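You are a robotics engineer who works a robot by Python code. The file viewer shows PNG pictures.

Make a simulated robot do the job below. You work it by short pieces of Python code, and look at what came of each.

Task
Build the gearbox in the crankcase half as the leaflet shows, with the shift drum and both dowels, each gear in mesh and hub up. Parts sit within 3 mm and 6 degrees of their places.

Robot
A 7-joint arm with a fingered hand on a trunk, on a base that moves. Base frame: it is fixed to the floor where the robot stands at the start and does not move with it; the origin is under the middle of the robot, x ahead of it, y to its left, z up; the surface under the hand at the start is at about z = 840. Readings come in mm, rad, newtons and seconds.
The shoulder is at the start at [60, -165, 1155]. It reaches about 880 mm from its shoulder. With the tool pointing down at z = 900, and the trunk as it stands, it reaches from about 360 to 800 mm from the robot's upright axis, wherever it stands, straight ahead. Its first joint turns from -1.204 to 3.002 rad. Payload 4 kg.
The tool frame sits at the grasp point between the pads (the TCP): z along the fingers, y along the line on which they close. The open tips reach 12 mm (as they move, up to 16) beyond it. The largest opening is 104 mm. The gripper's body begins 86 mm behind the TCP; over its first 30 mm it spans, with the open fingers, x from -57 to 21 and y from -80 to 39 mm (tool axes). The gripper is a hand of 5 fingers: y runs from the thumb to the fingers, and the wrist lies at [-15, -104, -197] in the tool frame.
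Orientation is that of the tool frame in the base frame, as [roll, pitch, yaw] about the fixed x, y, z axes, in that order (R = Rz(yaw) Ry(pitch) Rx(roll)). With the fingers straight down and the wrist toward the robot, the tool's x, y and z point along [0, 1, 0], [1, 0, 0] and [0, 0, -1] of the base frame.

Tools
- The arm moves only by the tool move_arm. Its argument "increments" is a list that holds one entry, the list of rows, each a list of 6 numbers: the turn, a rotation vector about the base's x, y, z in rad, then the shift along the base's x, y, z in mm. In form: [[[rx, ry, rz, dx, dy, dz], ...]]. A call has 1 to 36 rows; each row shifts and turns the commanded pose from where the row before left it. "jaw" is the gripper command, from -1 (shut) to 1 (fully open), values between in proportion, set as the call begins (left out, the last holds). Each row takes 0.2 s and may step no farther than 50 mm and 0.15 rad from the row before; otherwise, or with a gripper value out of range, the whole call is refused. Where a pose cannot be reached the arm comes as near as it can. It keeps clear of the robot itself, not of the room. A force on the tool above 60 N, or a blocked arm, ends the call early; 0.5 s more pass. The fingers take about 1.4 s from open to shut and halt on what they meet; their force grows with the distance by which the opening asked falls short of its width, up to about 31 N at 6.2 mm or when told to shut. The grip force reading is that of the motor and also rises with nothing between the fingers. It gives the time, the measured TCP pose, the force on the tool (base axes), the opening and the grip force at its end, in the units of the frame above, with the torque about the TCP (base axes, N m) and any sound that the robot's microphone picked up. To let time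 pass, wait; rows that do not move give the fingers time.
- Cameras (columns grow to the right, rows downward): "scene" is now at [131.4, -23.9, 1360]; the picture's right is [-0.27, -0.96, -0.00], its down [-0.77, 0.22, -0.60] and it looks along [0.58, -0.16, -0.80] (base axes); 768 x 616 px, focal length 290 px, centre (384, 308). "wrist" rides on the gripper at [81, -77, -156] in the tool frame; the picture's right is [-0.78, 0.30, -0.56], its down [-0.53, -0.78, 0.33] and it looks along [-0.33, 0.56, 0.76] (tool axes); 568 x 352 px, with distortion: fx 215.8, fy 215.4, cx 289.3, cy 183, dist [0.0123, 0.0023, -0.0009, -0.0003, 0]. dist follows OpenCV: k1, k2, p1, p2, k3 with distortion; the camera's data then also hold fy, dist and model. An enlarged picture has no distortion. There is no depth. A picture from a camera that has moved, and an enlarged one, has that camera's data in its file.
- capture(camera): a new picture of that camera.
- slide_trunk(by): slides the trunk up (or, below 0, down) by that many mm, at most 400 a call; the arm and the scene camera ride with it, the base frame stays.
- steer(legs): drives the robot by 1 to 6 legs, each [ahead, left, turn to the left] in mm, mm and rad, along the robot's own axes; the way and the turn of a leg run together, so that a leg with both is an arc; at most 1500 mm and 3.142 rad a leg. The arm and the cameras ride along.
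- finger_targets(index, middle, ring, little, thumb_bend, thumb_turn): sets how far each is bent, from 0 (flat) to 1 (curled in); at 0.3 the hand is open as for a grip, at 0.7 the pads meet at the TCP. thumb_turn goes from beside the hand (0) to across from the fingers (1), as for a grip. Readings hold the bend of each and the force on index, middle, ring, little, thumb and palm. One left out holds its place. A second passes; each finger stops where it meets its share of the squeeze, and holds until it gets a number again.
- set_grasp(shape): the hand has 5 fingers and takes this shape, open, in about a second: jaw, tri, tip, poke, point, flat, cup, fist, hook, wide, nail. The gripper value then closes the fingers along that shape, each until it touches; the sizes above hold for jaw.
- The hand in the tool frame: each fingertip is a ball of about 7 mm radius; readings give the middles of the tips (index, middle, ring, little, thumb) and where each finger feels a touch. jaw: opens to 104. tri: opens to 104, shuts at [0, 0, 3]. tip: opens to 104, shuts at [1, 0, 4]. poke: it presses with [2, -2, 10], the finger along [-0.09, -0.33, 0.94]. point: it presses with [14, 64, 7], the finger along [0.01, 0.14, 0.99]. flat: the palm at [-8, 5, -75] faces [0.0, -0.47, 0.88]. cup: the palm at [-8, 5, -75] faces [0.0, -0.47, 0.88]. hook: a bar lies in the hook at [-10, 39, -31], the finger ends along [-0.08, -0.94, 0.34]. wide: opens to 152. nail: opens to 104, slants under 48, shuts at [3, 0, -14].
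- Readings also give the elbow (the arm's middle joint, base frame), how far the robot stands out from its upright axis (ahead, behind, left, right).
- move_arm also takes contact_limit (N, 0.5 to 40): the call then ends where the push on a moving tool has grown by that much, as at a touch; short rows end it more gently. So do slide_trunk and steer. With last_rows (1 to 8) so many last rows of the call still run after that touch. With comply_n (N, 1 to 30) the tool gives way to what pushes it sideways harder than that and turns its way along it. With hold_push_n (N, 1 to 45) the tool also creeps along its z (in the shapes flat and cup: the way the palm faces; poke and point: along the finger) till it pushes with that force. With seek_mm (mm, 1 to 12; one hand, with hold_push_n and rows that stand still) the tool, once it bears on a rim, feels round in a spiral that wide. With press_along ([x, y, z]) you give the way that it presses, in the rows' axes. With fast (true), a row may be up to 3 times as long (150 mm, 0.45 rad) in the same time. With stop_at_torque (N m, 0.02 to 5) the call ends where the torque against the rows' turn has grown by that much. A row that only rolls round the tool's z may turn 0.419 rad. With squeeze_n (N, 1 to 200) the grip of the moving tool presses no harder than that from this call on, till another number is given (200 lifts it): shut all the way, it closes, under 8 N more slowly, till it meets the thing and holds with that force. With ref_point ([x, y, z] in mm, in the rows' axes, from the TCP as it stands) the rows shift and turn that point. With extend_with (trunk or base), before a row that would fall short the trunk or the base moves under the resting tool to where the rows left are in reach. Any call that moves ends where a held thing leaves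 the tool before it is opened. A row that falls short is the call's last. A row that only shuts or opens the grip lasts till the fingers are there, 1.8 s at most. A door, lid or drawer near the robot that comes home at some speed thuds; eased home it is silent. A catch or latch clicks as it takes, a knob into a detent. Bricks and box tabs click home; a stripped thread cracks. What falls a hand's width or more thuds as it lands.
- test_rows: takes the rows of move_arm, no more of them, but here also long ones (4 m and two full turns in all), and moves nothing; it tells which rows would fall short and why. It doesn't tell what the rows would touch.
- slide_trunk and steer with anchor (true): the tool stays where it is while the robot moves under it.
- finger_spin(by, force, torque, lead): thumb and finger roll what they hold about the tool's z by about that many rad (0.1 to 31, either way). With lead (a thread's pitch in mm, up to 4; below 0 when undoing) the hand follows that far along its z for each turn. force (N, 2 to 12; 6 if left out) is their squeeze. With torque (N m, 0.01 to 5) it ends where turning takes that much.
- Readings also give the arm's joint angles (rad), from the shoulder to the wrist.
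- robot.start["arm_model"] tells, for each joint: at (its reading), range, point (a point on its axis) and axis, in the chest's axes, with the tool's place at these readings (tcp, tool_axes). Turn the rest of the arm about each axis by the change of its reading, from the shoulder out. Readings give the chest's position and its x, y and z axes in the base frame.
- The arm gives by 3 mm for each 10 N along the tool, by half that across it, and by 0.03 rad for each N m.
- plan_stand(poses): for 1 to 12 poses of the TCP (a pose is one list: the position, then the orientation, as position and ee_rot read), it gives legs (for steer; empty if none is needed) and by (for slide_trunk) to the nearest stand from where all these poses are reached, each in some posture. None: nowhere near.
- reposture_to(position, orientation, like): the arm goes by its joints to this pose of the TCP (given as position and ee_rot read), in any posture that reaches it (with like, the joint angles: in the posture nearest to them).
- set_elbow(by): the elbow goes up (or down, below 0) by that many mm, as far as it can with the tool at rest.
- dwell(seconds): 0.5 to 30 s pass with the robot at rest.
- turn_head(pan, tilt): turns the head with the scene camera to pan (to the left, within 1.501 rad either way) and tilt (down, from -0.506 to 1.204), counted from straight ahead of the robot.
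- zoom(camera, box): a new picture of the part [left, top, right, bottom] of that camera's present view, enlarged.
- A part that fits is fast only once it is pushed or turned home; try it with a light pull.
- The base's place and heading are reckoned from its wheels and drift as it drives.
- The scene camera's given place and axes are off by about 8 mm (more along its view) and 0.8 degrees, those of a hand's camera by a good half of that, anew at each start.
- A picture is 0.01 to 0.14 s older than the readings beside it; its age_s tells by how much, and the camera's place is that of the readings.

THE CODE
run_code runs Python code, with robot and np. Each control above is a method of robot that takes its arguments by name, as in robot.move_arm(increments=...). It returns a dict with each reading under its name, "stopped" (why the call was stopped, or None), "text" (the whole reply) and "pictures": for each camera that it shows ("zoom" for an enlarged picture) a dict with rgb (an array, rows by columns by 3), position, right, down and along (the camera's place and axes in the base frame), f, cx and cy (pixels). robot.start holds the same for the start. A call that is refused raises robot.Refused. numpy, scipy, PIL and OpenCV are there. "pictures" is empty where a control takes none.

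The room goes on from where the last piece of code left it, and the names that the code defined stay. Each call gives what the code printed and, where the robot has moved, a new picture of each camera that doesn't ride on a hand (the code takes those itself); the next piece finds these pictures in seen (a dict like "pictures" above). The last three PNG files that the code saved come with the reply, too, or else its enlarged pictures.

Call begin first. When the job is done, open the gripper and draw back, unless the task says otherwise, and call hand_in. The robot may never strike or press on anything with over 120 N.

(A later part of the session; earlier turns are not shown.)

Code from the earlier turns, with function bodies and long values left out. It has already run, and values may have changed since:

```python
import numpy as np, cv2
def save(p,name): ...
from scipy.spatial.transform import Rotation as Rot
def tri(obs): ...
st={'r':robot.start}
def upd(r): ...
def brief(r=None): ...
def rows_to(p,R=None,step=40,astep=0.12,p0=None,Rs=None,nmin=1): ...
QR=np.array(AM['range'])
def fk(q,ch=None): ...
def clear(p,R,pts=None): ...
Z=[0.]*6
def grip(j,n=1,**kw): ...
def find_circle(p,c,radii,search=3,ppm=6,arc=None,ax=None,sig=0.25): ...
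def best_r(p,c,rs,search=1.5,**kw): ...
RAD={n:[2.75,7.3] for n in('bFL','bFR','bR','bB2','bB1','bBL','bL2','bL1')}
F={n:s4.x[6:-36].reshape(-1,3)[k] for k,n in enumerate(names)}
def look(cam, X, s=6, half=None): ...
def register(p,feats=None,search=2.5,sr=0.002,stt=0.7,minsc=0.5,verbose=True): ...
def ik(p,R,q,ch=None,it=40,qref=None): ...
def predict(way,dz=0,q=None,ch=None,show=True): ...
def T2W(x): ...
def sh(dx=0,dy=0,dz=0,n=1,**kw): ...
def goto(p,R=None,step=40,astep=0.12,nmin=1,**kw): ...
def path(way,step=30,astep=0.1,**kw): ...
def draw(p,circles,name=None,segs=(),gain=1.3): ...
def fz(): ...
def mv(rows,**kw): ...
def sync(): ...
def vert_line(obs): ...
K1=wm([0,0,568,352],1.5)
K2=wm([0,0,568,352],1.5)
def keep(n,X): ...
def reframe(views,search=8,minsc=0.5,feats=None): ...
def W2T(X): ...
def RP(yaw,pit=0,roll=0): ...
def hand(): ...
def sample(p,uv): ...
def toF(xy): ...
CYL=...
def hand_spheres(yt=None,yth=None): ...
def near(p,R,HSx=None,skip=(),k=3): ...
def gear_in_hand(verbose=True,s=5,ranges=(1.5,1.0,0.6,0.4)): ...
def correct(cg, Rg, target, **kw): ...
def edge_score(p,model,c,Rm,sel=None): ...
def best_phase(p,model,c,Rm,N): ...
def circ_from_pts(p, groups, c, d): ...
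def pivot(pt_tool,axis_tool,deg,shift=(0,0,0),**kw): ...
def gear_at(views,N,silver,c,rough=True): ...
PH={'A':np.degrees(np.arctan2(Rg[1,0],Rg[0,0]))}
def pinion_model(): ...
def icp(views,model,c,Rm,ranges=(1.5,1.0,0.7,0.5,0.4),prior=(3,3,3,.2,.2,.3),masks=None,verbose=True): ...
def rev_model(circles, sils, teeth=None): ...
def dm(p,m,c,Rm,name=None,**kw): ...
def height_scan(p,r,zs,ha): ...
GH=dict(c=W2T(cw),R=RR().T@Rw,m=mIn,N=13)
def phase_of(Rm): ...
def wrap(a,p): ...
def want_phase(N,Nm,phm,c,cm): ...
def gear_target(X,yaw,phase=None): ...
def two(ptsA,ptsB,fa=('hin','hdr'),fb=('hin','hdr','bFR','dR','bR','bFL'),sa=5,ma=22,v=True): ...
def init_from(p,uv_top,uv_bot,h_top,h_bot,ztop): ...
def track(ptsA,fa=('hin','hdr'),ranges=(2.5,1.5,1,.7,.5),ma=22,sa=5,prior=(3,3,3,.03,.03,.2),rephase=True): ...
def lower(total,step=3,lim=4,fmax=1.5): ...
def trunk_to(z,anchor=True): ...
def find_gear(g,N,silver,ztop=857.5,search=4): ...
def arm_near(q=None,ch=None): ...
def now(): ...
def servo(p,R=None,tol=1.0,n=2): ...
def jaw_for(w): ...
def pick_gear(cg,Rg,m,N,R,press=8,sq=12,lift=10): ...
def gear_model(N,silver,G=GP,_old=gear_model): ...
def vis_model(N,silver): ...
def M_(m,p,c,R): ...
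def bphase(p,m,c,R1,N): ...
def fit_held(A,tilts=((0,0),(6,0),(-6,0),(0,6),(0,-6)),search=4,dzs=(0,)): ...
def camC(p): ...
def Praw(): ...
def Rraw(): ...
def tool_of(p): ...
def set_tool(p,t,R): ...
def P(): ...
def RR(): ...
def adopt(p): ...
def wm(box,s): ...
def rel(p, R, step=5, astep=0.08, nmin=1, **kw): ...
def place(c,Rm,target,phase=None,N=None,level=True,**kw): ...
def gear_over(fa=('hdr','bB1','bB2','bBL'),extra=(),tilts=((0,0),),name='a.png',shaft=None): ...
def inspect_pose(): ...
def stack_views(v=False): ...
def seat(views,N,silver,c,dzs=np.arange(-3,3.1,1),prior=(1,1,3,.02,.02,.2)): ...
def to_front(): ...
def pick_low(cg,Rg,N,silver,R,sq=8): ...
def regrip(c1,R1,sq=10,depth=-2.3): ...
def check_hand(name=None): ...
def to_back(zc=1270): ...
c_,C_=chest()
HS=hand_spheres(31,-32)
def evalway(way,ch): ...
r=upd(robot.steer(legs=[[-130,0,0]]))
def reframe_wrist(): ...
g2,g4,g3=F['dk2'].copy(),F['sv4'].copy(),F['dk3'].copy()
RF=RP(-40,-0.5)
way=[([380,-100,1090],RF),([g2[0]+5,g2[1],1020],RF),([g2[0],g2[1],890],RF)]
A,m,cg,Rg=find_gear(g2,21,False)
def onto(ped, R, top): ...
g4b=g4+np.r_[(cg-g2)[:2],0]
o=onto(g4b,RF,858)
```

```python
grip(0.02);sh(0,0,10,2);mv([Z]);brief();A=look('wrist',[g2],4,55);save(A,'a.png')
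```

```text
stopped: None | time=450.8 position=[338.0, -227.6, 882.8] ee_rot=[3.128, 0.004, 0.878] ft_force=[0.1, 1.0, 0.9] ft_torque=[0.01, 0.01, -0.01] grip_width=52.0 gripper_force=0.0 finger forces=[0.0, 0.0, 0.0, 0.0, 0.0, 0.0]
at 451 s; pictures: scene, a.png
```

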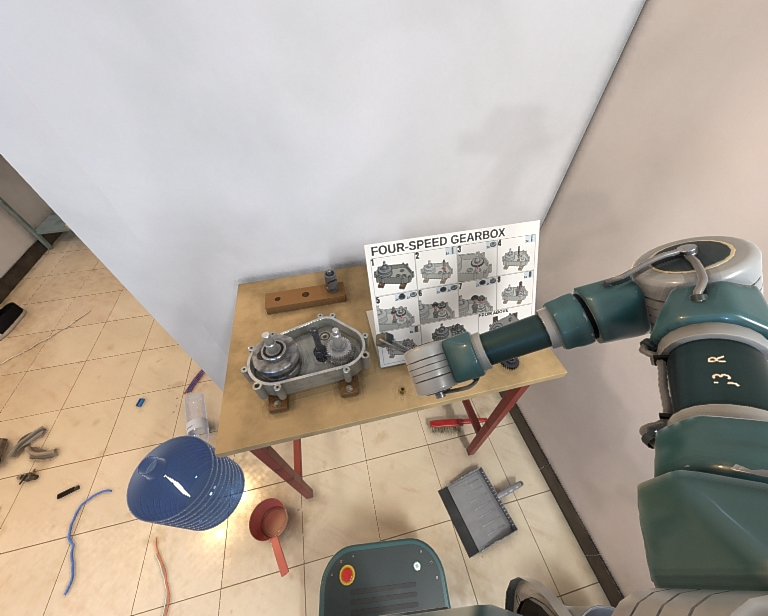

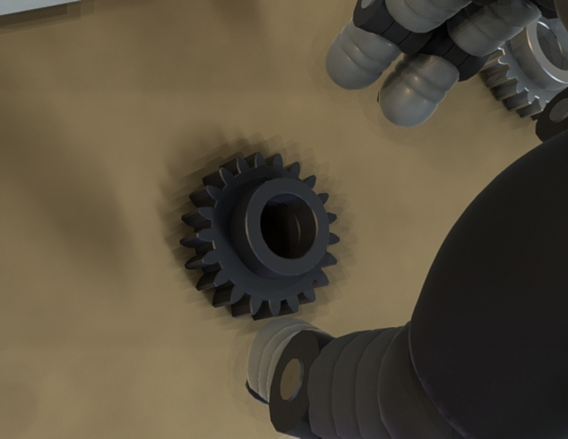

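```python
def pick_low(cg,Rg,N,silver,R,sq=8,push=5):
    ro=N*1.75/2+1.3;off=R@[0,-(ro+5-np.sqrt((ro+5)**2-81))/2,0]
    tgt=np.r_[cg[:2]+off[:2],cg[2]+5.5]
    rel(tgt,R,step=8,contact_limit=4,jaw=jaw_for(2*ro+13))
    grip(jaw_for(2*ro+1.5));hand()
    r=mv([Z]*8,hold_push_n=push);print('pressed',P(),r['mean force']);hand()
    r=mv([Z]*6,hold_push_n=push,jaw=-1,squeeze_n=sq);print('shut',P(),r['mean force']);hand()
    GH.update(c=np.array([0,0.5,2.]),R=RR().T@Rg,m=vis_model(N,silver),N=N,silver=silver)
    return check_hand('a.png')
RF=RP(-40,-1.3)
A,m,cg,Rg=find_gear(g2,21,False,search=8);print(W2T(cg))
pick_low(cg,Rg,21,False,RF,sq=8)
sh(0,0,8,4);print(fz());hand();check_hand('b.png');
```

```text
fit c [ 337.8  -228.97  849.55] tilt deg [-0.1 -0.1] phase 11.59 inl 243 / 288
[-1.25  0.03 33.91]
  w 40.1 F 0.1 [0.1, 0.0, 0.2, 0.0, 0.1, 0.0] tips [[7.9, 27.3, 4.1], [-9.1, 26.9, 4.1], [-0.2, -26.8, 3.3]] touch [None, None, None, None, None]
pressed [ 337.2 -228.9  853.4] [-0.2, -0.23, 3.72]
  w 41.4 F 0.2 [0.1, 0.1, 0.1, 0.1, 4.7, 0.1] tips [[9.1, 27.6, 4.3], [-9.1, 26.9, 4.1], [-1.3, -28.2, 3.1]] touch [None, None, None, None, [3.2, -32.3, 11.5]]
shut [ 336.1 -226.6  852.4] [-0.9, 0.81, 5.02]
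  w 33.2 F 7.9 [3.7, 2.9, 0.0, 0.0, 13.4, 0.0] tips [[8.8, 22.3, 4.7], [-8.5, 22.2, 3.4], [0.0, -25.8, 3.4]] touch [[7.3, 17.7, 4.1], [-5.8, 16.5, 3.0], None, None, [2.2, -26.3, 7.4]]
in hand [ 0.33 -0.25  2.54] tilt(tool) [-0.2  1.3] | world [ 336.59 -227.41  850.35] [-0.  -0.3] score 0.79 inl 0.82
STOP/SHORT: None 4.3 0.006
[ 0.2  -0.12 -0.85]
  w 32.5 F 7.8 [4.0, 3.4, 0.0, 0.0, 7.5, 0.0] tips [[8.8, 22.3, 4.7], [-8.5, 22.2, 3.4], [0.0, -25.8, 3.4]] touch [[7.6, 18.5, 4.8], [-5.5, 16.6, 2.8], None, None, [0.0, -20.9, 2.6]]
in hand [0.27 0.07 2.93] tilt(tool) [1.1 1.1] | world [ 337.74 -228.95  854.88] [0.5 1.1] score 0.78 inl 0.81
at 459 s; pictures: scene, a.png, b.png
```

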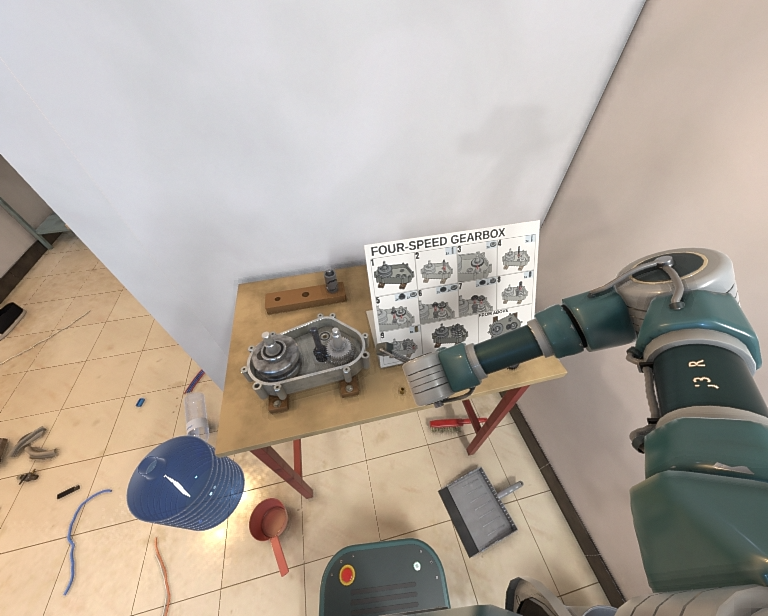

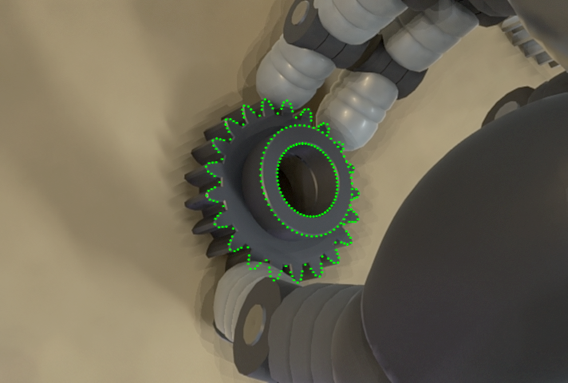

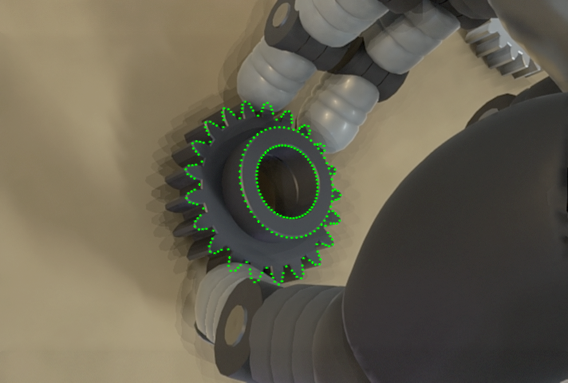

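```python
o=onto(g4b,RF,858)
if o is not None and abs(o[0][2]-868)<2 and np.linalg.norm((o[0]-g4b)[:2])<4:
    regrip(*o,sq=9);sh(0,0,15,3);print(fz());hand();check_hand('a.png')
```

```text
w 32.5 F 7.7 [4.0, 3.3, 0.1, 0.1, 7.4, 0.0] tips [[8.8, 22.3, 4.7], [-8.5, 22.2, 3.4], [0.0, -25.8, 3.4]] touch [[7.8, 18.5, 4.0], [-6.5, 17.9, 3.3], None, None, [0.2, -20.4, 2.9]]
in hand [0.23 0.12 3.06] tilt(tool) [1.1 1.1] | world [ 337.58 -228.81  875.38] [0.5 1.1] score 0.76 inl 0.79
q [1.552, 1.019, -2.206, 2.009, -2.59, 1.246, -1.049] elbow [138.4, -512.5, 1256.5] clear [ 26. 416.] [(264, 'out'), (297, 'in')]
STOP/SHORT: stopped in row 8: the force on the tool changed by as much as was asked; the commanded pose now lies on the row's line, as far along as the tool got 5.8 0.007
[ 373.9 -349.9  871.7] [0.2, 0.5, -0.4]
  w 31.2 F 8.1 [4.8, 3.5, 0.1, 0.2, 8.0, 0.1] tips [[8.4, 22.7, 4.3], [-8.2, 21.5, 4.6], [-0.7, -26.0, 2.9]] touch [[7.1, 17.9, 4.4], [-5.9, 18.2, 4.1], None, None, [-1.5, -20.9, 2.8]]
in hand [-0.12  0.19  3.22] tilt(tool) [-0.3  1.4] | world [ 374.17 -350.44  868.23] [ 0.1 -0.3] score 0.73 inl 0.75
[-0.6, 1.4, -0.7]
  w 32.0 F 6.1 [3.8, 2.4, 0.0, 0.0, 6.2, 0.0] tips [[7.8, 23.5, 3.5], [-9.3, 22.8, 3.4], [-0.1, -24.6, 3.0]] touch [[6.5, 19.0, 3.3], [-7.9, 17.4, 4.4], None, None, [0.0, -20.4, 3.1]]
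[-0.2  -0.07 -0.63]
  w 33.0 F 8.8 [4.7, 3.9, 0.0, 0.0, 8.9, 0.1] tips [[8.0, 22.4, 3.8], [-8.3, 22.6, 2.8], [-1.1, -24.7, 2.9]] touch [[7.9, 18.1, 4.3], [-8.4, 17.5, 2.3], None, None, [-0.9, -20.4, 2.9]]
in hand [-0.11  1.2  -2.78] tilt(tool) [0.1 0.8] | world [ 374.15 -350.07  883.66] [-0.2  0.4] score 0.76 inl 0.79
at 471 s; pictures: scene, b.png, a.png
```

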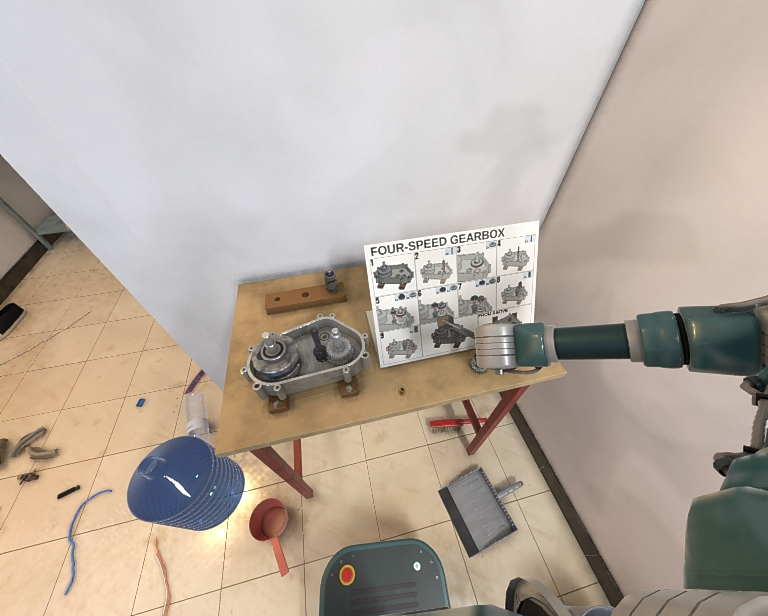

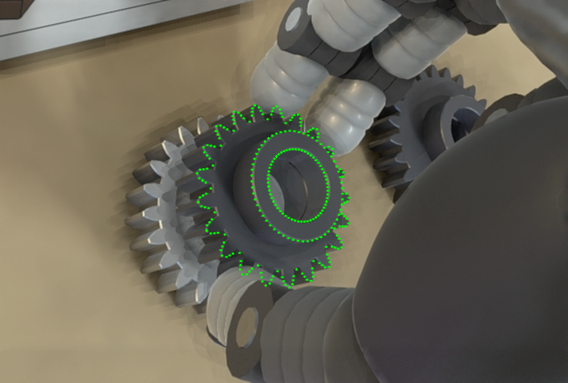

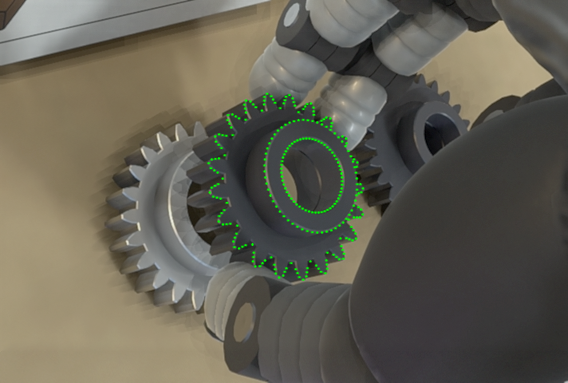

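```python
si=F['sin'].copy();CYL['out']=(CYL['out'][0],CYL['out'][1],10,969);CYL['outtip']=(CYL['out'][0],CYL['out'][1],7,982)
for yaw in(-30,-15,8,25,35,45,55):
    print(yaw,[near(*gear_target([si[0],si[1],z],yaw),hand_spheres(28,-29),k=2) for z in(935,942)])
```

```text
-30 [[(-12.0, 13, 'outtip'), (-8.5, 13, 'out')], [(-12.0, 13, 'outtip'), (-1.5, 13, 'out')]]
-15 [[(-11.0, 14, 'outtip'), (-7.0, 13, 'out')], [(-5.6, 14, 'outtip'), (-0.9, 13, 'out')]]
8 [[(-6.8, 16, 'outtip'), (2.3, 15, 'out')], [(0.2, 16, 'outtip'), (8.1, 15, 'out')]]
25 [[(-1.7, 16, 'outtip'), (6.2, 15, 'out')], [(2.5, 16, 'outtip'), (9.9, 15, 'in')]]
35 [[(5.2, 16, 'outtip'), (8.3, 19, 'in')], [(7.7, 16, 'outtip'), (9.9, 15, 'in')]]
45 [[(8.3, 19, 'in'), (8.7, 17, 'outtip')], [(9.9, 15, 'in'), (13.1, 0, 'web')]]
55 [[(7.0, 1, 'web'), (8.3, 19, 'in')], [(9.2, 9, 'out'), (9.8, 11, 'outtip')]]
at 471 s; pictures: none, as the robot has not moved
```

```python
p,R=gear_target([si[0],si[1],1050],43);sync()
way=[(P()+[-10,0,100],RR()),([380,-200,1070],RP(-20)),([400,-40,1075],RP(25)),(p+[0,0,20],R),(p,R)];predict(way+[gear_target([si[0],si[1],935],43)])
r=path(way,step=20,astep=0.09);mv([Z]);now();hand()
def over_in(name='a.png'):
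    A=look('wrist',[T2W([0,0,0]),T2W([0,-20,0]),F['hdr'],F['hin'],F['bB1'],F['bBL']],5,25)
    Ar=adopt(register(A,('hdr','bB1','bB2','bBL'),minsc=0.55,verbose=False));c,R1=fit_held(Ar,tilts=((0,0),),search=3)
    im=draw(Ar,[(si,5.05),(si-[0,0,1.4],6.5),(F['sout']+[0,0,.8],6)],gain=1.6);dm(Ar,GH['m'],c,R1,name,im=im);return Ar,c,R1
Ar,c1,R1=over_in();t_,sc=find_circle(Ar,si,[5.05],2);print(c1-si,'top',t_-si,sc)
```

```text
to [ 363.34 -349.26  980.86] err 0.0 q [ 1.77  1.15 -2.13  2.18 -2.4   1.39 -1.23] elbow [ 101. -539. 1290.] min clear leaf,wall [ 37. 418.]
  to [ 380 -200 1070] err 0.0 q [ 1.9   0.83 -1.96  2.21 -2.12  1.44 -1.35] elbow [ 179. -475. 1341.] min clear leaf,wall [ 86. 381.]
  to [ 400  -40 1075] err 0.0 q [ 1.85  0.56 -1.89  2.01 -2.04  1.01 -1.94] elbow [ 236. -400. 1347.] min clear leaf,wall [ 71. 337.]
  to [ 406.7    32.28 1067.21] err 0.0 q [ 1.8   0.41 -1.87  1.84 -1.92  0.83 -2.26] elbow [ 260. -354. 1338.] min clear leaf,wall [ 88. 322.]
  to [ 406.7    32.28 1047.21] err 0.0 q [ 1.77  0.4  -1.89  1.84 -1.98  0.81 -2.23] elbow [ 263. -352. 1327.] min clear leaf,wall [112. 322.]
  to [406.7   32.28 932.21] err 0.0 q [ 1.54  0.36 -1.97  1.75 -2.28  0.72 -2.11] elbow [ 272. -339. 1253.] min clear leaf,wall [ 94. 322.]
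q [1.765, 0.412, -1.878, 1.852, -1.984, 0.82, -2.231] elbow [262.3, -352.0, 1326.2] clear [115. 325.] [(213, 'in'), (234, 'out')]
  w 33.5 F 8.8 [4.9, 3.9, 0.1, 0.1, 9.3, 0.1] tips [[8.4, 24.2, 4.0], [-8.3, 22.6, 2.8], [0.0, -25.5, 3.1]] touch [[7.1, 18.7, 4.2], [-8.1, 17.4, 2.8], None, None, [-0.4, -19.3, 3.2]]
in hand [ 0.23  1.4  -2.84] tilt(tool) [0.2 1. ] | world [ 407.3    32.24 1049.94] [0.2 0.2] score 0.78 inl 0.7
[-0.33 -0.75 49.99] top [0.21 0.1  0.  ] 0.47535258531570435
at 478 s; pictures: scene, a.png
```

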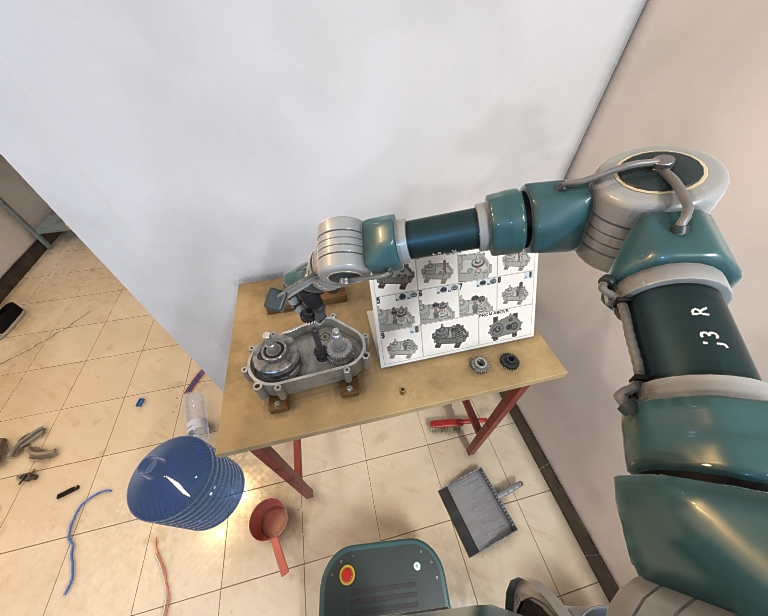

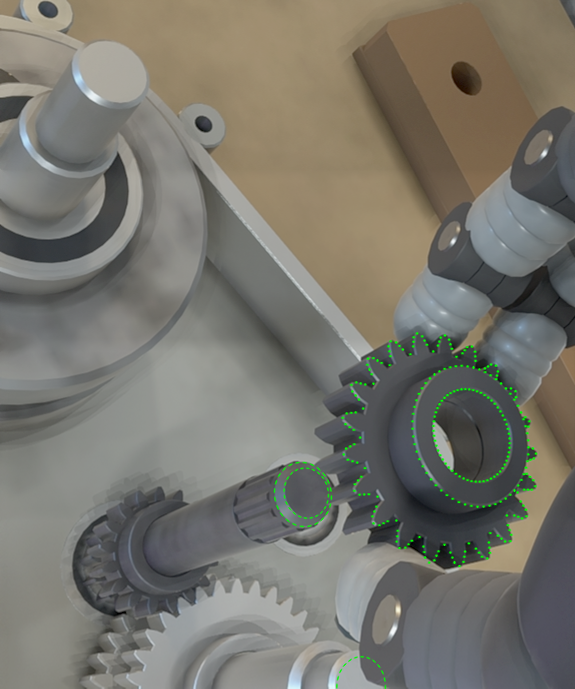

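```python
place(c1,R1,[t_[0],t_[1],1013],step=8);mv([Z]);Ar,c1,R1=over_in();print(c1-t_)
d=np.r_[(t_-c1)[:2],0]
if np.linalg.norm(d)<2.5:
    sh(*(d*0.8));stopped=lower(12,4,3,1.5);hand();Ar,c1,R1=over_in('b.png');print(c1-t_)
```

```text
in hand [-0.08  1.29 -2.9 ] tilt(tool) [0.3 1. ] | world [ 407.77   33.   1013.26] [0.1 0.3] score 0.8 inl 0.76
[-0.07 -0.09 13.31]
   [ 408.4   33.1 1005.9] [ 0.47 -0.02 -1.02]
   [ 406.9   32.7 1003. ] [-0.01  0.3  -0.68]
   [406.9  33.5 999.5] [ 0.18  0.27 -0.67]
  w 33.2 F 9.4 [4.6, 4.4, 0.0, 0.0, 9.3, 0.1] tips [[8.3, 24.1, 4.0], [-9.6, 21.6, 3.2], [0.0, -25.0, 3.0]] touch [[7.0, 18.9, 4.3], [-8.3, 18.6, 3.0], None, None, [0.0, -18.9, 2.9]]
in hand [ 0.33  1.49 -2.7 ] tilt(tool) [1.5 1.5] | world [ 407.62   33.41 1001.85] [-0.3  1.5] score 0.82 inl 0.8
[-0.21  0.32  1.9 ]
at 484 s; pictures: scene, a.png, b.png
```

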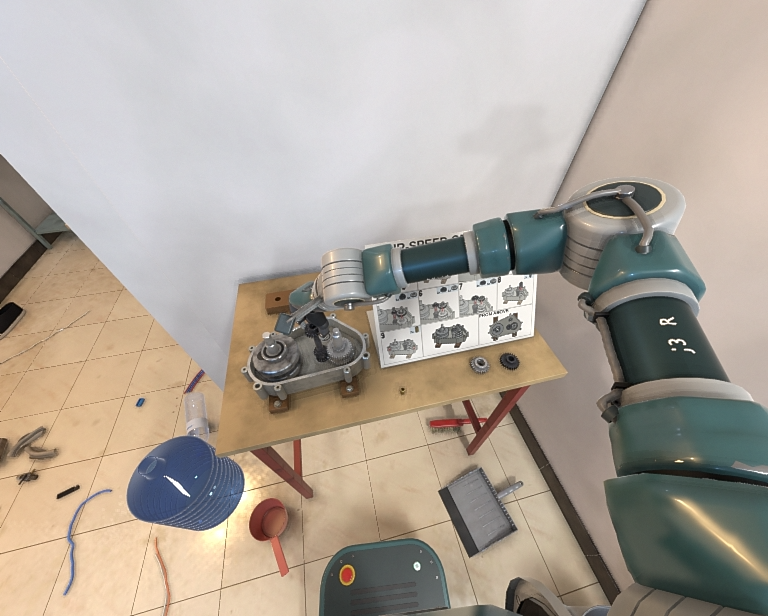

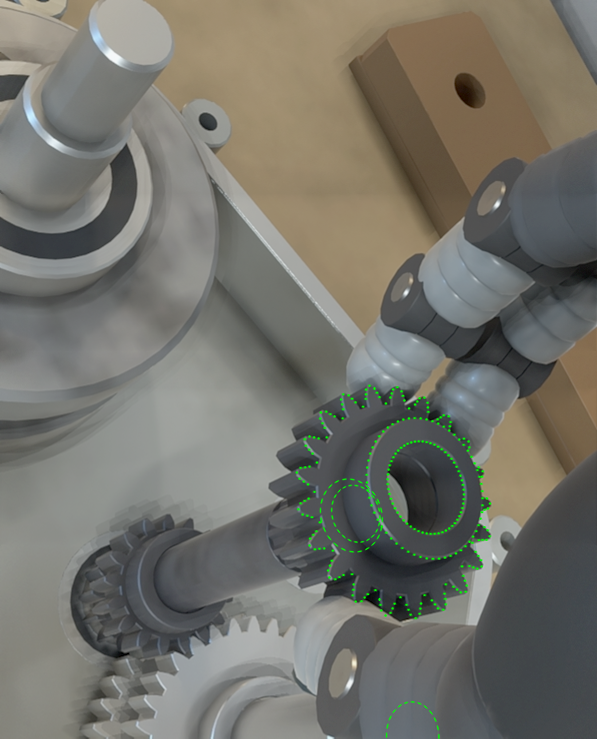

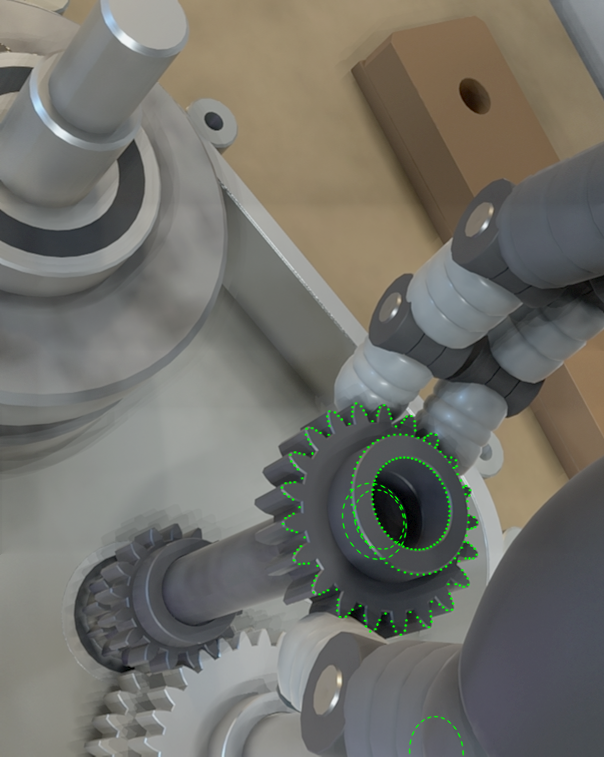

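```python
stopped=lower(54,13.5,3,1.5);hand()
if not stopped: stopped=lower(17,4.25,2.5,0.5);hand()
Ar,c1,R1=over_in();print(c1-F['hin'])
```

```text
[406.4  33.5 984.5] [-0.19 -0.12 -0.52]
   [408.6  34.7 972. ] [-0.07 -0.46 -1.08]
   [407.4  33.7 957.5] [ 0.02 -0.25 -1.08]
   [407.7  33.8 945.4] [ 0.5  -0.2  -0.69]
  w 33.1 F 8.6 [5.2, 3.9, 0.0, 0.0, 9.2, 0.0] tips [[8.4, 23.0, 3.5], [-9.6, 21.6, 3.2], [0.0, -24.7, 2.8]] touch [[6.9, 19.3, 3.9], [-7.7, 17.8, 3.1], None, None, [-0.2, -20.0, 3.1]]
   [407.3  32.6 941.2] [-0.1  -0.24 -0.84]
   [407.1  32.9 936.3] [-0.01  0.11 -1.02]
   [407.   33.9 933.1] [-0.07  0.02  1.87]
  w 33.4 F 8.9 [5.3, 3.9, 0.1, 0.1, 9.5, 0.0] tips [[8.4, 23.0, 3.5], [-9.1, 21.4, 2.9], [0.0, -24.7, 2.8]] touch [[6.8, 19.6, 4.1], [-7.9, 17.8, 2.7], None, None, [0.8, -20.0, 3.1]]
in hand [ 0.15  1.15 -3.42] tilt(tool) [-0.2  0.9] | world [408.11  34.24 935.93] [ 0.4 -0.2] score 0.68 inl 0.57
[ 0.42  1.5  46.53]
at 500 s; pictures: scene, a.png
```

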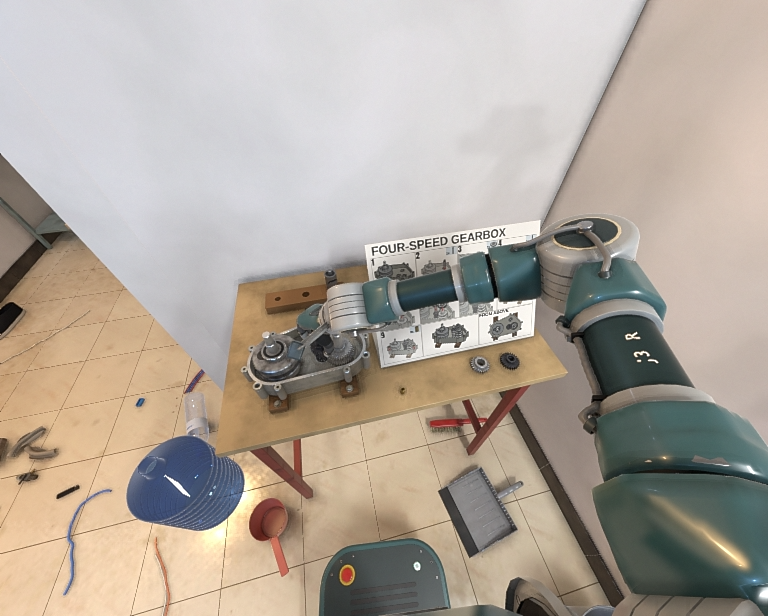

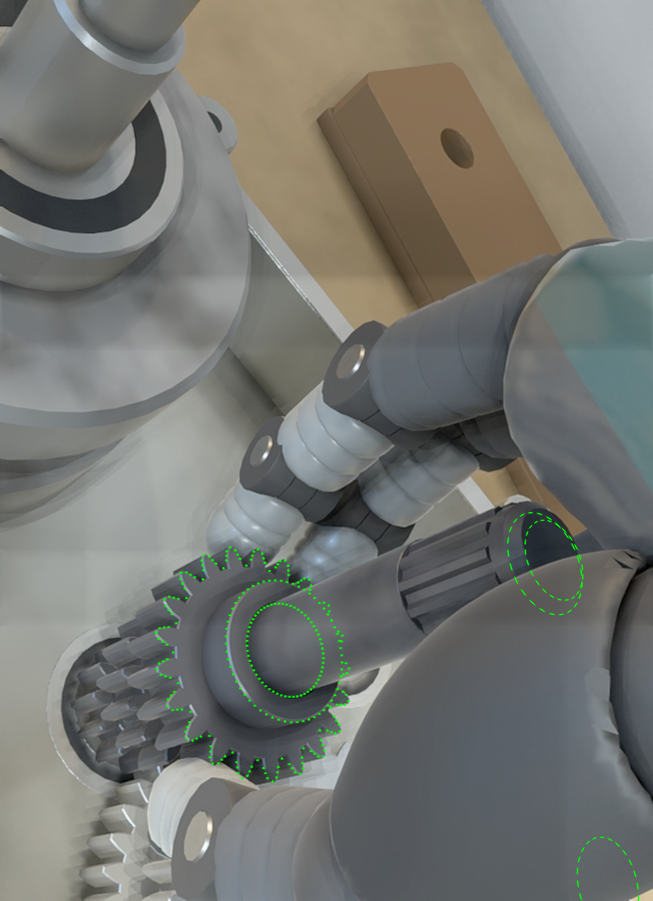

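```python
grip(jaw_for(45));print(st['r']['ft_force']);hand();sh(0,0,30,6,contact_limit=4);sh(0,0,85,6);sync();inspect_pose();Ar,Br=stack_views()
m,cg,Rg=seat([Ar,Br],21,False,F['hin']+[0,0,46]);print(cg-F['hin']);PH['dk2']=phase_of(Rg);save(Br,'b.png');dm(Ar,m,cg,Rg,'a.png',gain=1.6)
def to_front():
    x,y,h=st['r']['robot x, y, heading']
    sync();goto([420+x,40,1130],RP(-30),step=30)
    d=1395-st['r']['chest position'][2];r=upd(robot.slide_trunk(by=float(d)));sync()
    goto([400+x,20,1250],RP(-45));x,y,h=st['r']['robot x, y, heading']
    if x<-30:
        r=upd(robot.steer(legs=[[10-x,-66-y,-h]]));x,y,h=r['robot x, y, heading'];print(r['stopped'],x,y,h)
    r=upd(robot.steer(legs=[[255-x,-66-y,-h]]));sync();print(r['stopped'],r['robot x, y, heading'],P());now()
    upd(robot.turn_head(pan=-0.2,tilt=1.15))
    B=look('scene',[F[n] for n in RAD],4,12);reframe([B],feats=[n for n in RAD if n not in('hin','hout','dL','bFL','bFR')])
to_front()
```

```text
[-0.2, -0.1, 0.2]
  w 45.1 F 0.1 [0.1, 0.1, 0.1, 0.0, 0.1, 0.0] tips [[8.9, 28.7, 4.3], [-8.9, 29.2, 4.1], [0.3, -31.0, 3.1]] touch [None, None, None, None, None]
  fit c [407.54  32.49 935.32] tilt deg [-0.  -0.1] phase 11.92 inl 369 / 569
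[-0.15 -0.25 45.93]
None 6.5 -65.8 0.002
None [256.8, -64.8, 0.0] [ 659.9   18.2 1250.2]
q [2.053, 0.009, -1.798, 1.927, -1.513, 1.775, -0.541] elbow [620.3, -218.8, 1549.2] clear [200.  89.] [(419, 'cshaft'), (421, 'in')]
frame [ 0.59 -1.1  -2.15] n 8 res [0.2 0.2 0.3 0.1 0.1 0.4 0.1 0.2]
at 517 s; pictures: scene, b.png, a.png
```

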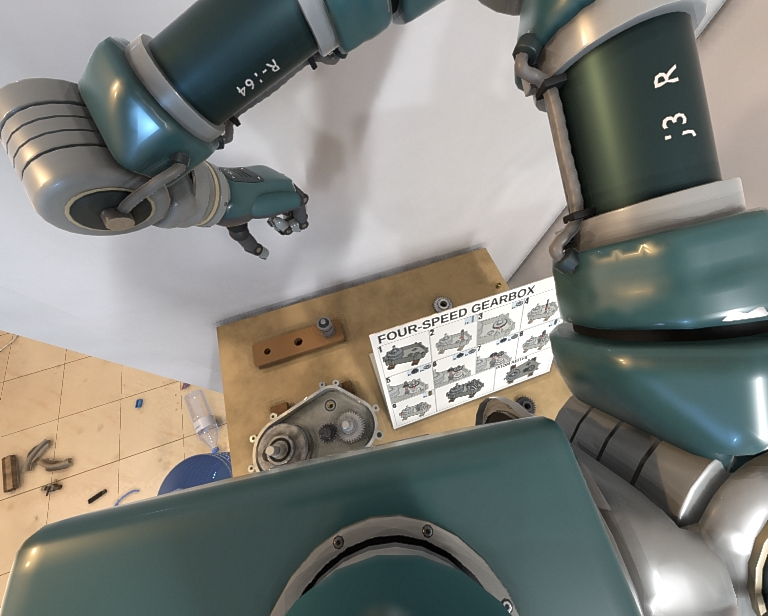

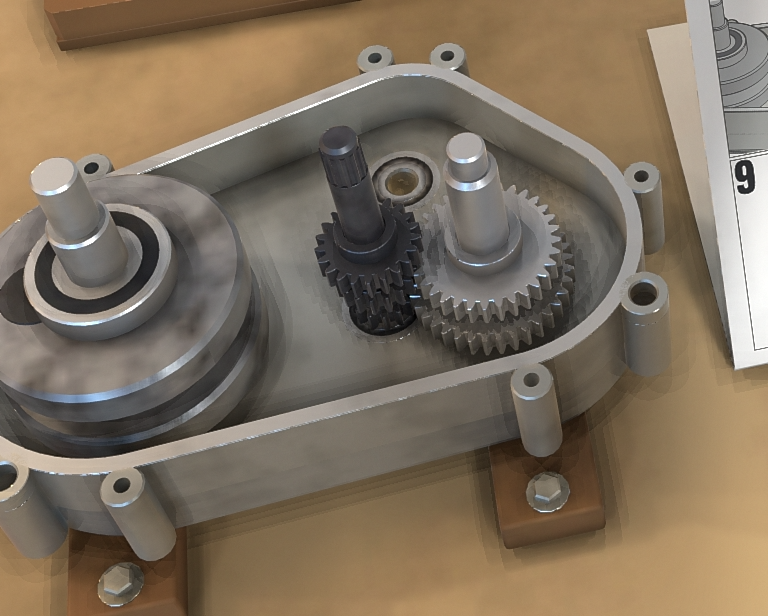

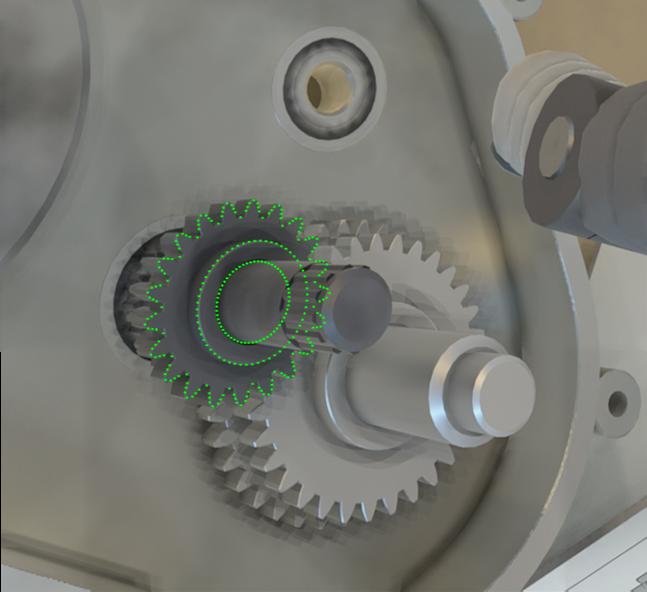

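```python
td=F['tdr'].copy();RD=RP(-58)
goto([td[0],td[1],1000],RD,step=30,jaw=0.25);mv([Z]);now()
A=look('wrist',[td,td-[0,0,40]],6,25);B=look('scene',[td],6,10)
t1,sc=find_circle(A,td,[5,6],3);print(t1,sc,best_r(A,t1,np.arange(4,7,.05),.5));t2,sc=find_circle(A,td-[0,0,11],[16.9,12.9],3);print(t2,sc,best_r(A,t2,np.arange(11,18,.1),.5))
draw(A,[(t1,5),(t2,16.9)],'a.png');td2=(t1+t2)/2
gB=F['farB'].copy();RB=RP(-87,0)
way=[([670,-60,1070],RP(-65)),([682,-200,1070],RB),([gB[0],gB[1],1040],RB),([gB[0],gB[1],890],RB)]
predict(way+[([gB[0],gB[1],852],RB),([692,-150,862],RP(-70)),([688,-120,965],RP(-65)),([td[0],td[1],965],RD),([td[0],td[1],940],RD)]);
```

```text
q [1.271, -0.024, -1.913, 1.698, -2.126, 1.909, -0.314] elbow [640.2, -210.7, 1290.2] clear [92. 74.] [(208, 'cshaft'), (213, 'in')]
[650.88  12.59 943.  ] 0.6232700347900391 [(5.15, np.float64(0.59)), (6.0, np.float64(0.86))]
[650.9   12.93 932.  ] 0.799030065536499 [(11.1, np.float64(0.47)), (12.0, np.float64(0.72)), (12.9, np.float64(0.88)), (15.1, np.float64(0.35)), (17.0, np.float64(0.76))]
  to [ 670  -60 1070] err 0.0 q [ 1.39  0.21 -1.8   1.9  -2.    2.   -0.29] elbow [ 646. -283. 1334.] min clear leaf,wall [85. 50.]
  to [ 682 -200 1070] err 0.0 q [ 1.39  0.58 -1.78  1.99 -1.95  1.99 -0.18] elbow [ 605. -403. 1342.] min clear leaf,wall [70. 22.]
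  to [ 675.06 -306.09 1040.  ] err 0.0 q [ 1.39  0.87 -1.89  2.05 -2.13  1.84 -0.36] elbow [ 544. -481. 1350.] min clear leaf,wall [48. 26.]
  to [ 675.06 -306.09  890.  ] err 0.0 q [ 1.13  0.71 -1.99  1.72 -2.31  1.58 -0.31] elbow [ 556. -441. 1277.] min clear leaf,wall [32. 43.]
  to [ 675.06 -306.09  852.  ] err 0.0 q [ 1.07  0.66 -2.01  1.61 -2.34  1.51 -0.3 ] elbow [ 557. -427. 1257.] min clear leaf,wall [16. 43.]
  to [ 692 -150  862] err 0.0 q [ 1.07  0.32 -2.01  1.54 -2.36  1.62 -0.37] elbow [ 601. -322. 1235.] min clear leaf,wall [19. 31.]
  to [ 688 -120  965] err 0.0 q [ 1.23  0.34 -1.93  1.8  -2.26  1.81 -0.39] elbow [ 622. -328. 1284.] min clear leaf,wall [47. 33.]
  to [650.69  13.99 965.  ] err 0.0 q [ 1.17 -0.02 -1.91  1.62 -2.23  1.9  -0.36] elbow [ 626. -208. 1259.] min clear leaf,wall [72. 45.]
  to [650.69  13.99 940.  ] err 0.0 q [ 1.13 -0.03 -1.94  1.56 -2.26  1.85 -0.37] elbow [ 620. -204. 1248.] min clear leaf,wall [73. 72.]
at 521 s; pictures: scene, a.png
```

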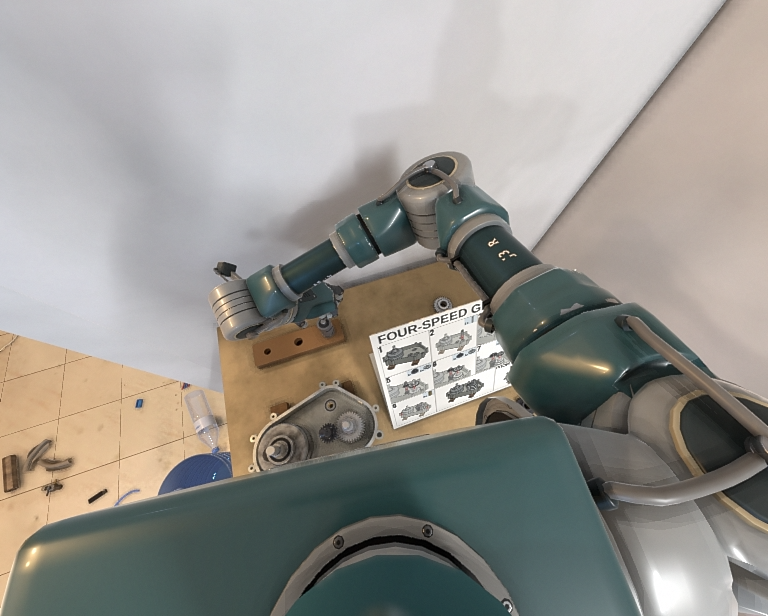

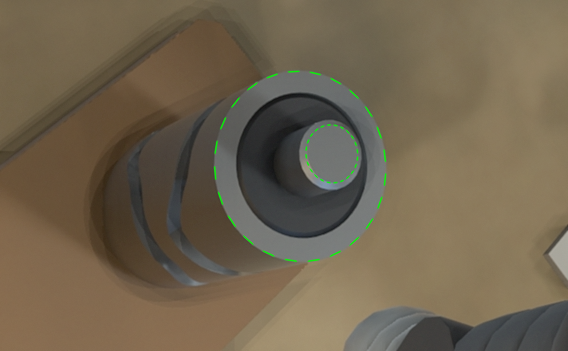

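```python
td2=np.array([650.9,12.9,932.])
sh(0,0,40,2);r=upd(robot.set_elbow(by=60));now();sync()
way=[([670,-60,1070],RP(-62)),([676,-200,1070],RP(-78)),([gB[0],gB[1],1040],RB)]
path(way);now();r=upd(robot.set_elbow(by=35));now()
predict([([gB[0],gB[1],890],RB),([gB[0],gB[1],852],RB)])
goto([gB[0],gB[1],890],RB,step=20);mv([Z]);now();predict([([gB[0],gB[1],852],RB)])
A,m,cg,Rg=find_gear(gB,28,True,858.0);dm(A,m,cg,Rg,'a.png');print(W2T(cg))
```

```text
q [1.562, -0.094, -2.035, 1.775, -1.833, 1.752, -0.211] elbow [650.2, -183.5, 1381.3] clear [93. 74.] [(239, 'cshaft'), (245, 'in')]
q [1.627, 0.792, -2.166, 2.066, -1.997, 1.691, -0.264] elbow [567.0, -461.8, 1397.9] clear [48. 44.] [(305, 'drum'), (349, 'out')]
q [1.759, 0.716, -2.34, 2.066, -1.927, 1.569, -0.213] elbow [579.1, -447.7, 1428.6] clear [48. 44.] [(305, 'drum'), (350, 'out')]
  to [ 675.06 -306.09  890.  ] err 0.0 q [ 1.41  0.56 -2.39  1.73 -2.1   1.36 -0.14] elbow [ 605. -403. 1332.] min clear leaf,wall [46. 42.]
  to [ 675.06 -306.09  852.  ] err 0.0 q [ 1.32  0.51 -2.4   1.61 -2.12  1.31 -0.14] elbow [ 606. -389. 1305.] min clear leaf,wall [40. 43.]
q [1.274, 0.66, -2.176, 1.745, -2.211, 1.503, -0.223] elbow [580.4, -431.8, 1300.5] clear [40. 44.] [(194, 'drum'), (268, 'out')]
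  to [ 675.06 -306.09  852.  ] err 0.0 q [ 1.2   0.61 -2.19  1.62 -2.24  1.43 -0.22] elbow [ 580. -416. 1277.] min clear leaf,wall [28. 42.]
  fit c [ 675.85 -306.34  849.92] tilt deg [-0.  -0.1] phase 11.58 inl 309 / 344
[ 0.19  1.34 40.15]
at 529 s; pictures: scene, a.png
```

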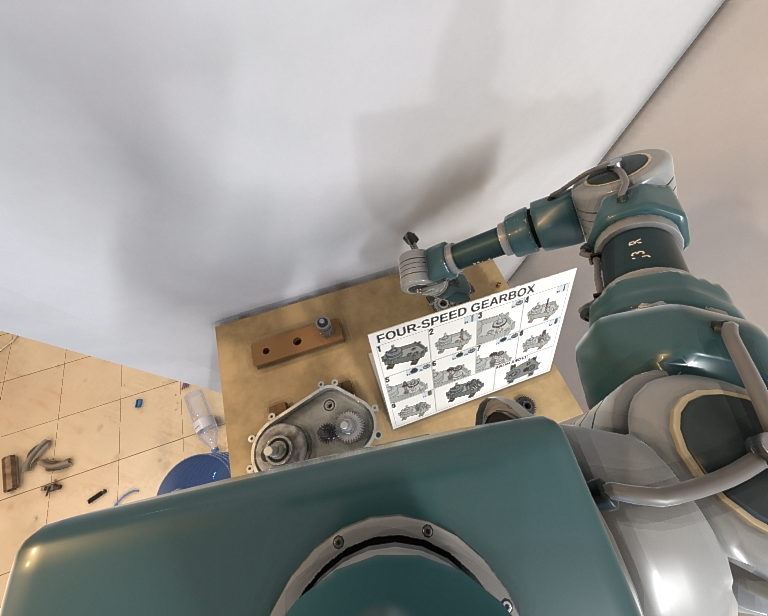

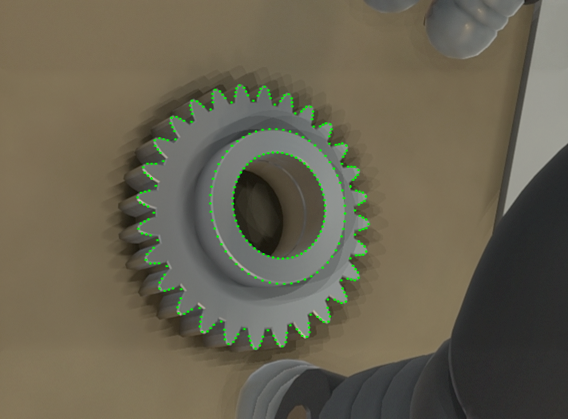

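```python
r=upd(robot.set_elbow(by=30));A,m,cg,Rg=find_gear(gB,28,True,858.0)
pick_low(cg,Rg,28,True,RB,sq=8,push=5);now()
sh(0,0,10,4);hand();check_hand();sync()
z=P()[2];way=[([684,-230,z],RP(-80)),([692,-150,z],RP(-68))];predict(way)
if st['r']['gripper_force']>4:
    r=path(way,step=20,astep=0.07);now();hand();check_hand('b.png')
```

```text
fit c [ 675.45 -306.48  850.05] tilt deg [ 0.  -0.1] phase 11.56 inl 309 / 344
  w 52.7 F 0.1 [0.0, 0.0, 0.0, 0.0, 0.0, 0.1] tips [[9.3, 33.7, 3.5], [-9.6, 32.4, 3.0], [0.6, -34.0, 2.9]] touch [None, None, None, None, None]
pressed [ 674.7 -307.7  851.4] [-0.63, -0.12, 3.5]
  w 52.7 F 0.1 [0.0, 4.4, 0.1, 0.0, 0.6, 0.0] tips [[8.7, 33.6, 4.5], [-9.6, 32.4, 3.0], [0.0, -34.8, 3.8]] touch [None, [-12.0, 32.0, 11.9], None, None, [3.9, -39.2, 12.0]]
shut [ 674.9 -305.9  852.1] [-0.16, -0.4, 4.86]
  w 44.8 F 8.3 [4.3, 6.8, 0.1, 0.0, 12.7, 0.1] tips [[8.9, 29.5, 4.1], [-7.7, 28.7, 3.8], [-0.3, -31.6, 3.2]] touch [[7.6, 25.2, 3.4], [-8.5, 25.1, 7.4], None, None, [0.9, -29.4, 5.2]]
in hand [0.15 0.85 2.38] tilt(tool) [0.3 0.3] | world [ 675.39 -306.38  849.51] [ 0.2 -0.2] score 0.78 inl 0.82
q [1.236, 0.588, -2.239, 1.637, -2.215, 1.415, -0.192] elbow [584.9, -408.3, 1285.3] clear [32. 44.] [(172, 'drum'), (255, 'out')]
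  w 44.8 F 7.5 [4.0, 3.9, 0.1, 0.1, 8.0, 0.0] tips [[8.9, 29.5, 4.1], [-7.7, 28.7, 3.8], [-0.8, -31.6, 3.4]] touch [[7.7, 24.9, 3.8], [-6.5, 24.8, 4.2], None, None, [-0.3, -26.6, 3.4]]
in hand [0.2  0.71 2.96] tilt(tool) [-0.4  0.1] | world [ 674.9  -306.63  856.16] [-0.4  0. ] score 0.77 inl 0.8
  to [ 684.   -230.    859.12] err 0.0 q [ 1.19  0.45 -2.15  1.61 -2.23  1.51 -0.23] elbow [ 602. -368. 1265.] min clear leaf,wall [33. 33.]
  to [ 692.   -150.    859.12] err 0.0 q [ 1.19  0.27 -2.16  1.56 -2.26  1.54 -0.31] elbow [ 619. -309. 1255.] min clear leaf,wall [43. 33.]
q [1.183, 0.269, -2.157, 1.574, -2.274, 1.553, -0.298] elbow [620.1, -308.4, 1254.5] clear [46. 38.] [(74, 'drum'), (182, 'out')]
  w 44.8 F 8.1 [4.0, 3.8, 0.1, 0.0, 8.0, 0.0] tips [[8.9, 29.5, 4.1], [-7.7, 28.7, 3.8], [-0.8, -31.6, 3.4]] touch [[7.9, 25.3, 4.1], [-7.6, 23.4, 4.5], None, None, [-0.1, -26.0, 3.9]]
in hand [0.24 0.71 2.99] tilt(tool) [-0.3  0.2] | world [ 692.2  -149.42  856.94] [-0.5  0. ] score 0.78 inl 0.8
at 540 s; pictures: scene, a.png, b.png
```

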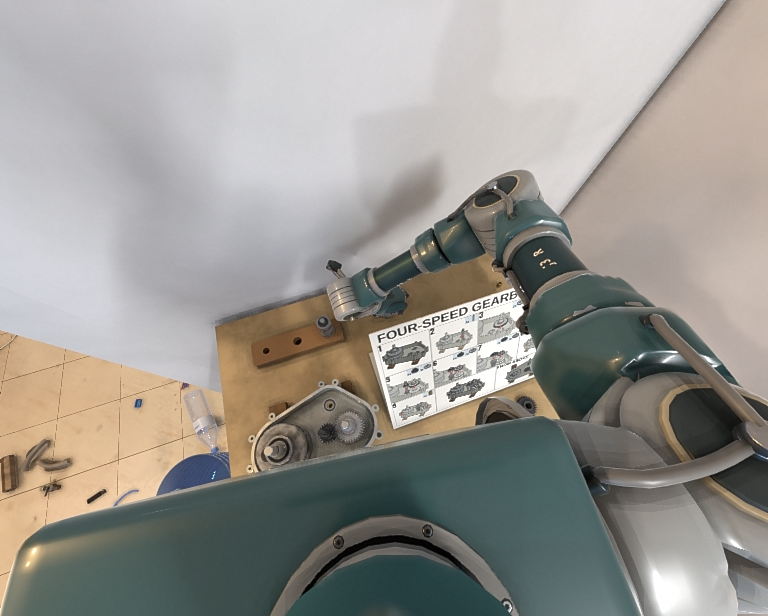

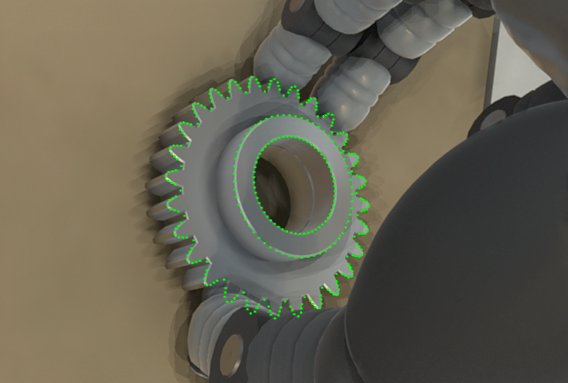

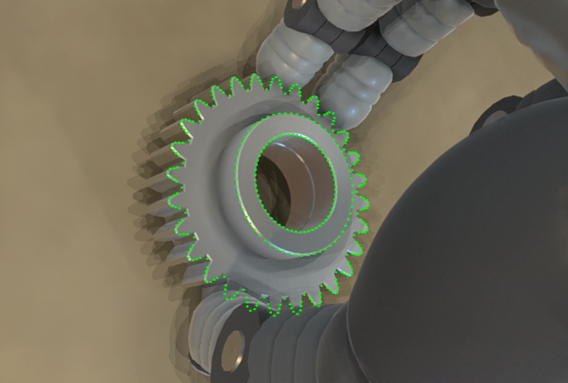

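```python
sync();p=np.r_[td2[:2],0]-RD@GH['c'];p[2]=965
r=path([([688,-130,965],RP(-66)),(p,RD),(p-[0,0,4],RD)],step=20,astep=0.07);now();hand()
if not r['stopped']:
    r=sh(0,0,-20,10,contact_limit=1.8);print(P(),st['r']['ft_force']);hand();o=check_hand('b.png');print(o[0]-td2)
    if abs(o[0][2]-942)<2 and np.linalg.norm((o[0]-td2)[:2])<3.5:
        regrip(*o,sq=10);sh(0,0,25,5);print(fz());hand();check_hand('a.png')
```

```text
q [1.236, -0.035, -1.963, 1.642, -2.145, 1.85, -0.312] elbow [634.1, -203.2, 1271.7] clear [93. 74.] [(182, 'drum'), (183, 'cshaft')]
  w 45.0 F 8.0 [4.2, 3.8, 0.0, 0.0, 8.3, 0.1] tips [[8.9, 29.5, 4.1], [-8.4, 28.7, 3.9], [-0.1, -30.8, 2.9]] touch [[8.1, 24.8, 4.4], [-7.2, 23.8, 4.7], None, None, [-0.3, -25.3, 2.9]]
STOP/SHORT: stopped in row 10: the force on the tool changed by as much as was asked; the commanded pose now lies on the row's line, as far along as the tool got 4.2 0.009
[651.2  12.6 945. ] [-0.8, 0.6, 0.0]
  w 44.7 F 8.4 [4.5, 3.6, 0.0, 0.0, 8.1, 0.1] tips [[8.9, 29.5, 4.1], [-7.9, 28.5, 5.0], [-0.1, -30.8, 2.9]] touch [[8.0, 24.7, 4.0], [-7.0, 23.8, 4.4], None, None, [-0.3, -26.1, 3.5]]
in hand [0.26 0.77 2.68] tilt(tool) [0.1 0.2] | world [651.7   11.91 942.25] [ 0.6 -0.3] score 0.76 inl 0.85
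[ 0.8  -0.99 10.25]
[-0.2, -0.1, -0.9]
  w 43.7 F 9.9 [4.9, 5.0, 0.0, 0.0, 9.9, 0.1] tips [[9.0, 30.0, 3.5], [-9.7, 28.6, 3.9], [-0.3, -30.6, 3.7]] touch [[8.5, 24.9, 4.5], [-6.4, 24.9, 3.9], None, None, [1.0, -26.1, 3.3]]
[ 0.04  0.14 -1.58]
  w 43.7 F 9.6 [4.8, 5.2, 0.1, 0.1, 10.1, 0.0] tips [[9.0, 30.0, 3.5], [-9.7, 28.6, 3.9], [-0.3, -30.6, 3.7]] touch [[8.0, 24.9, 4.2], [-7.3, 24.0, 3.2], None, None, [-0.4, -26.0, 3.2]]
in hand [ 0.35  0.92 -2.53] tilt(tool) [-0.1  0.3] | world [651.55  11.17 966.27] [ 0.5 -0.6] score 0.74 inl 0.83
at 553 s; pictures: scene, b.png, a.png
```

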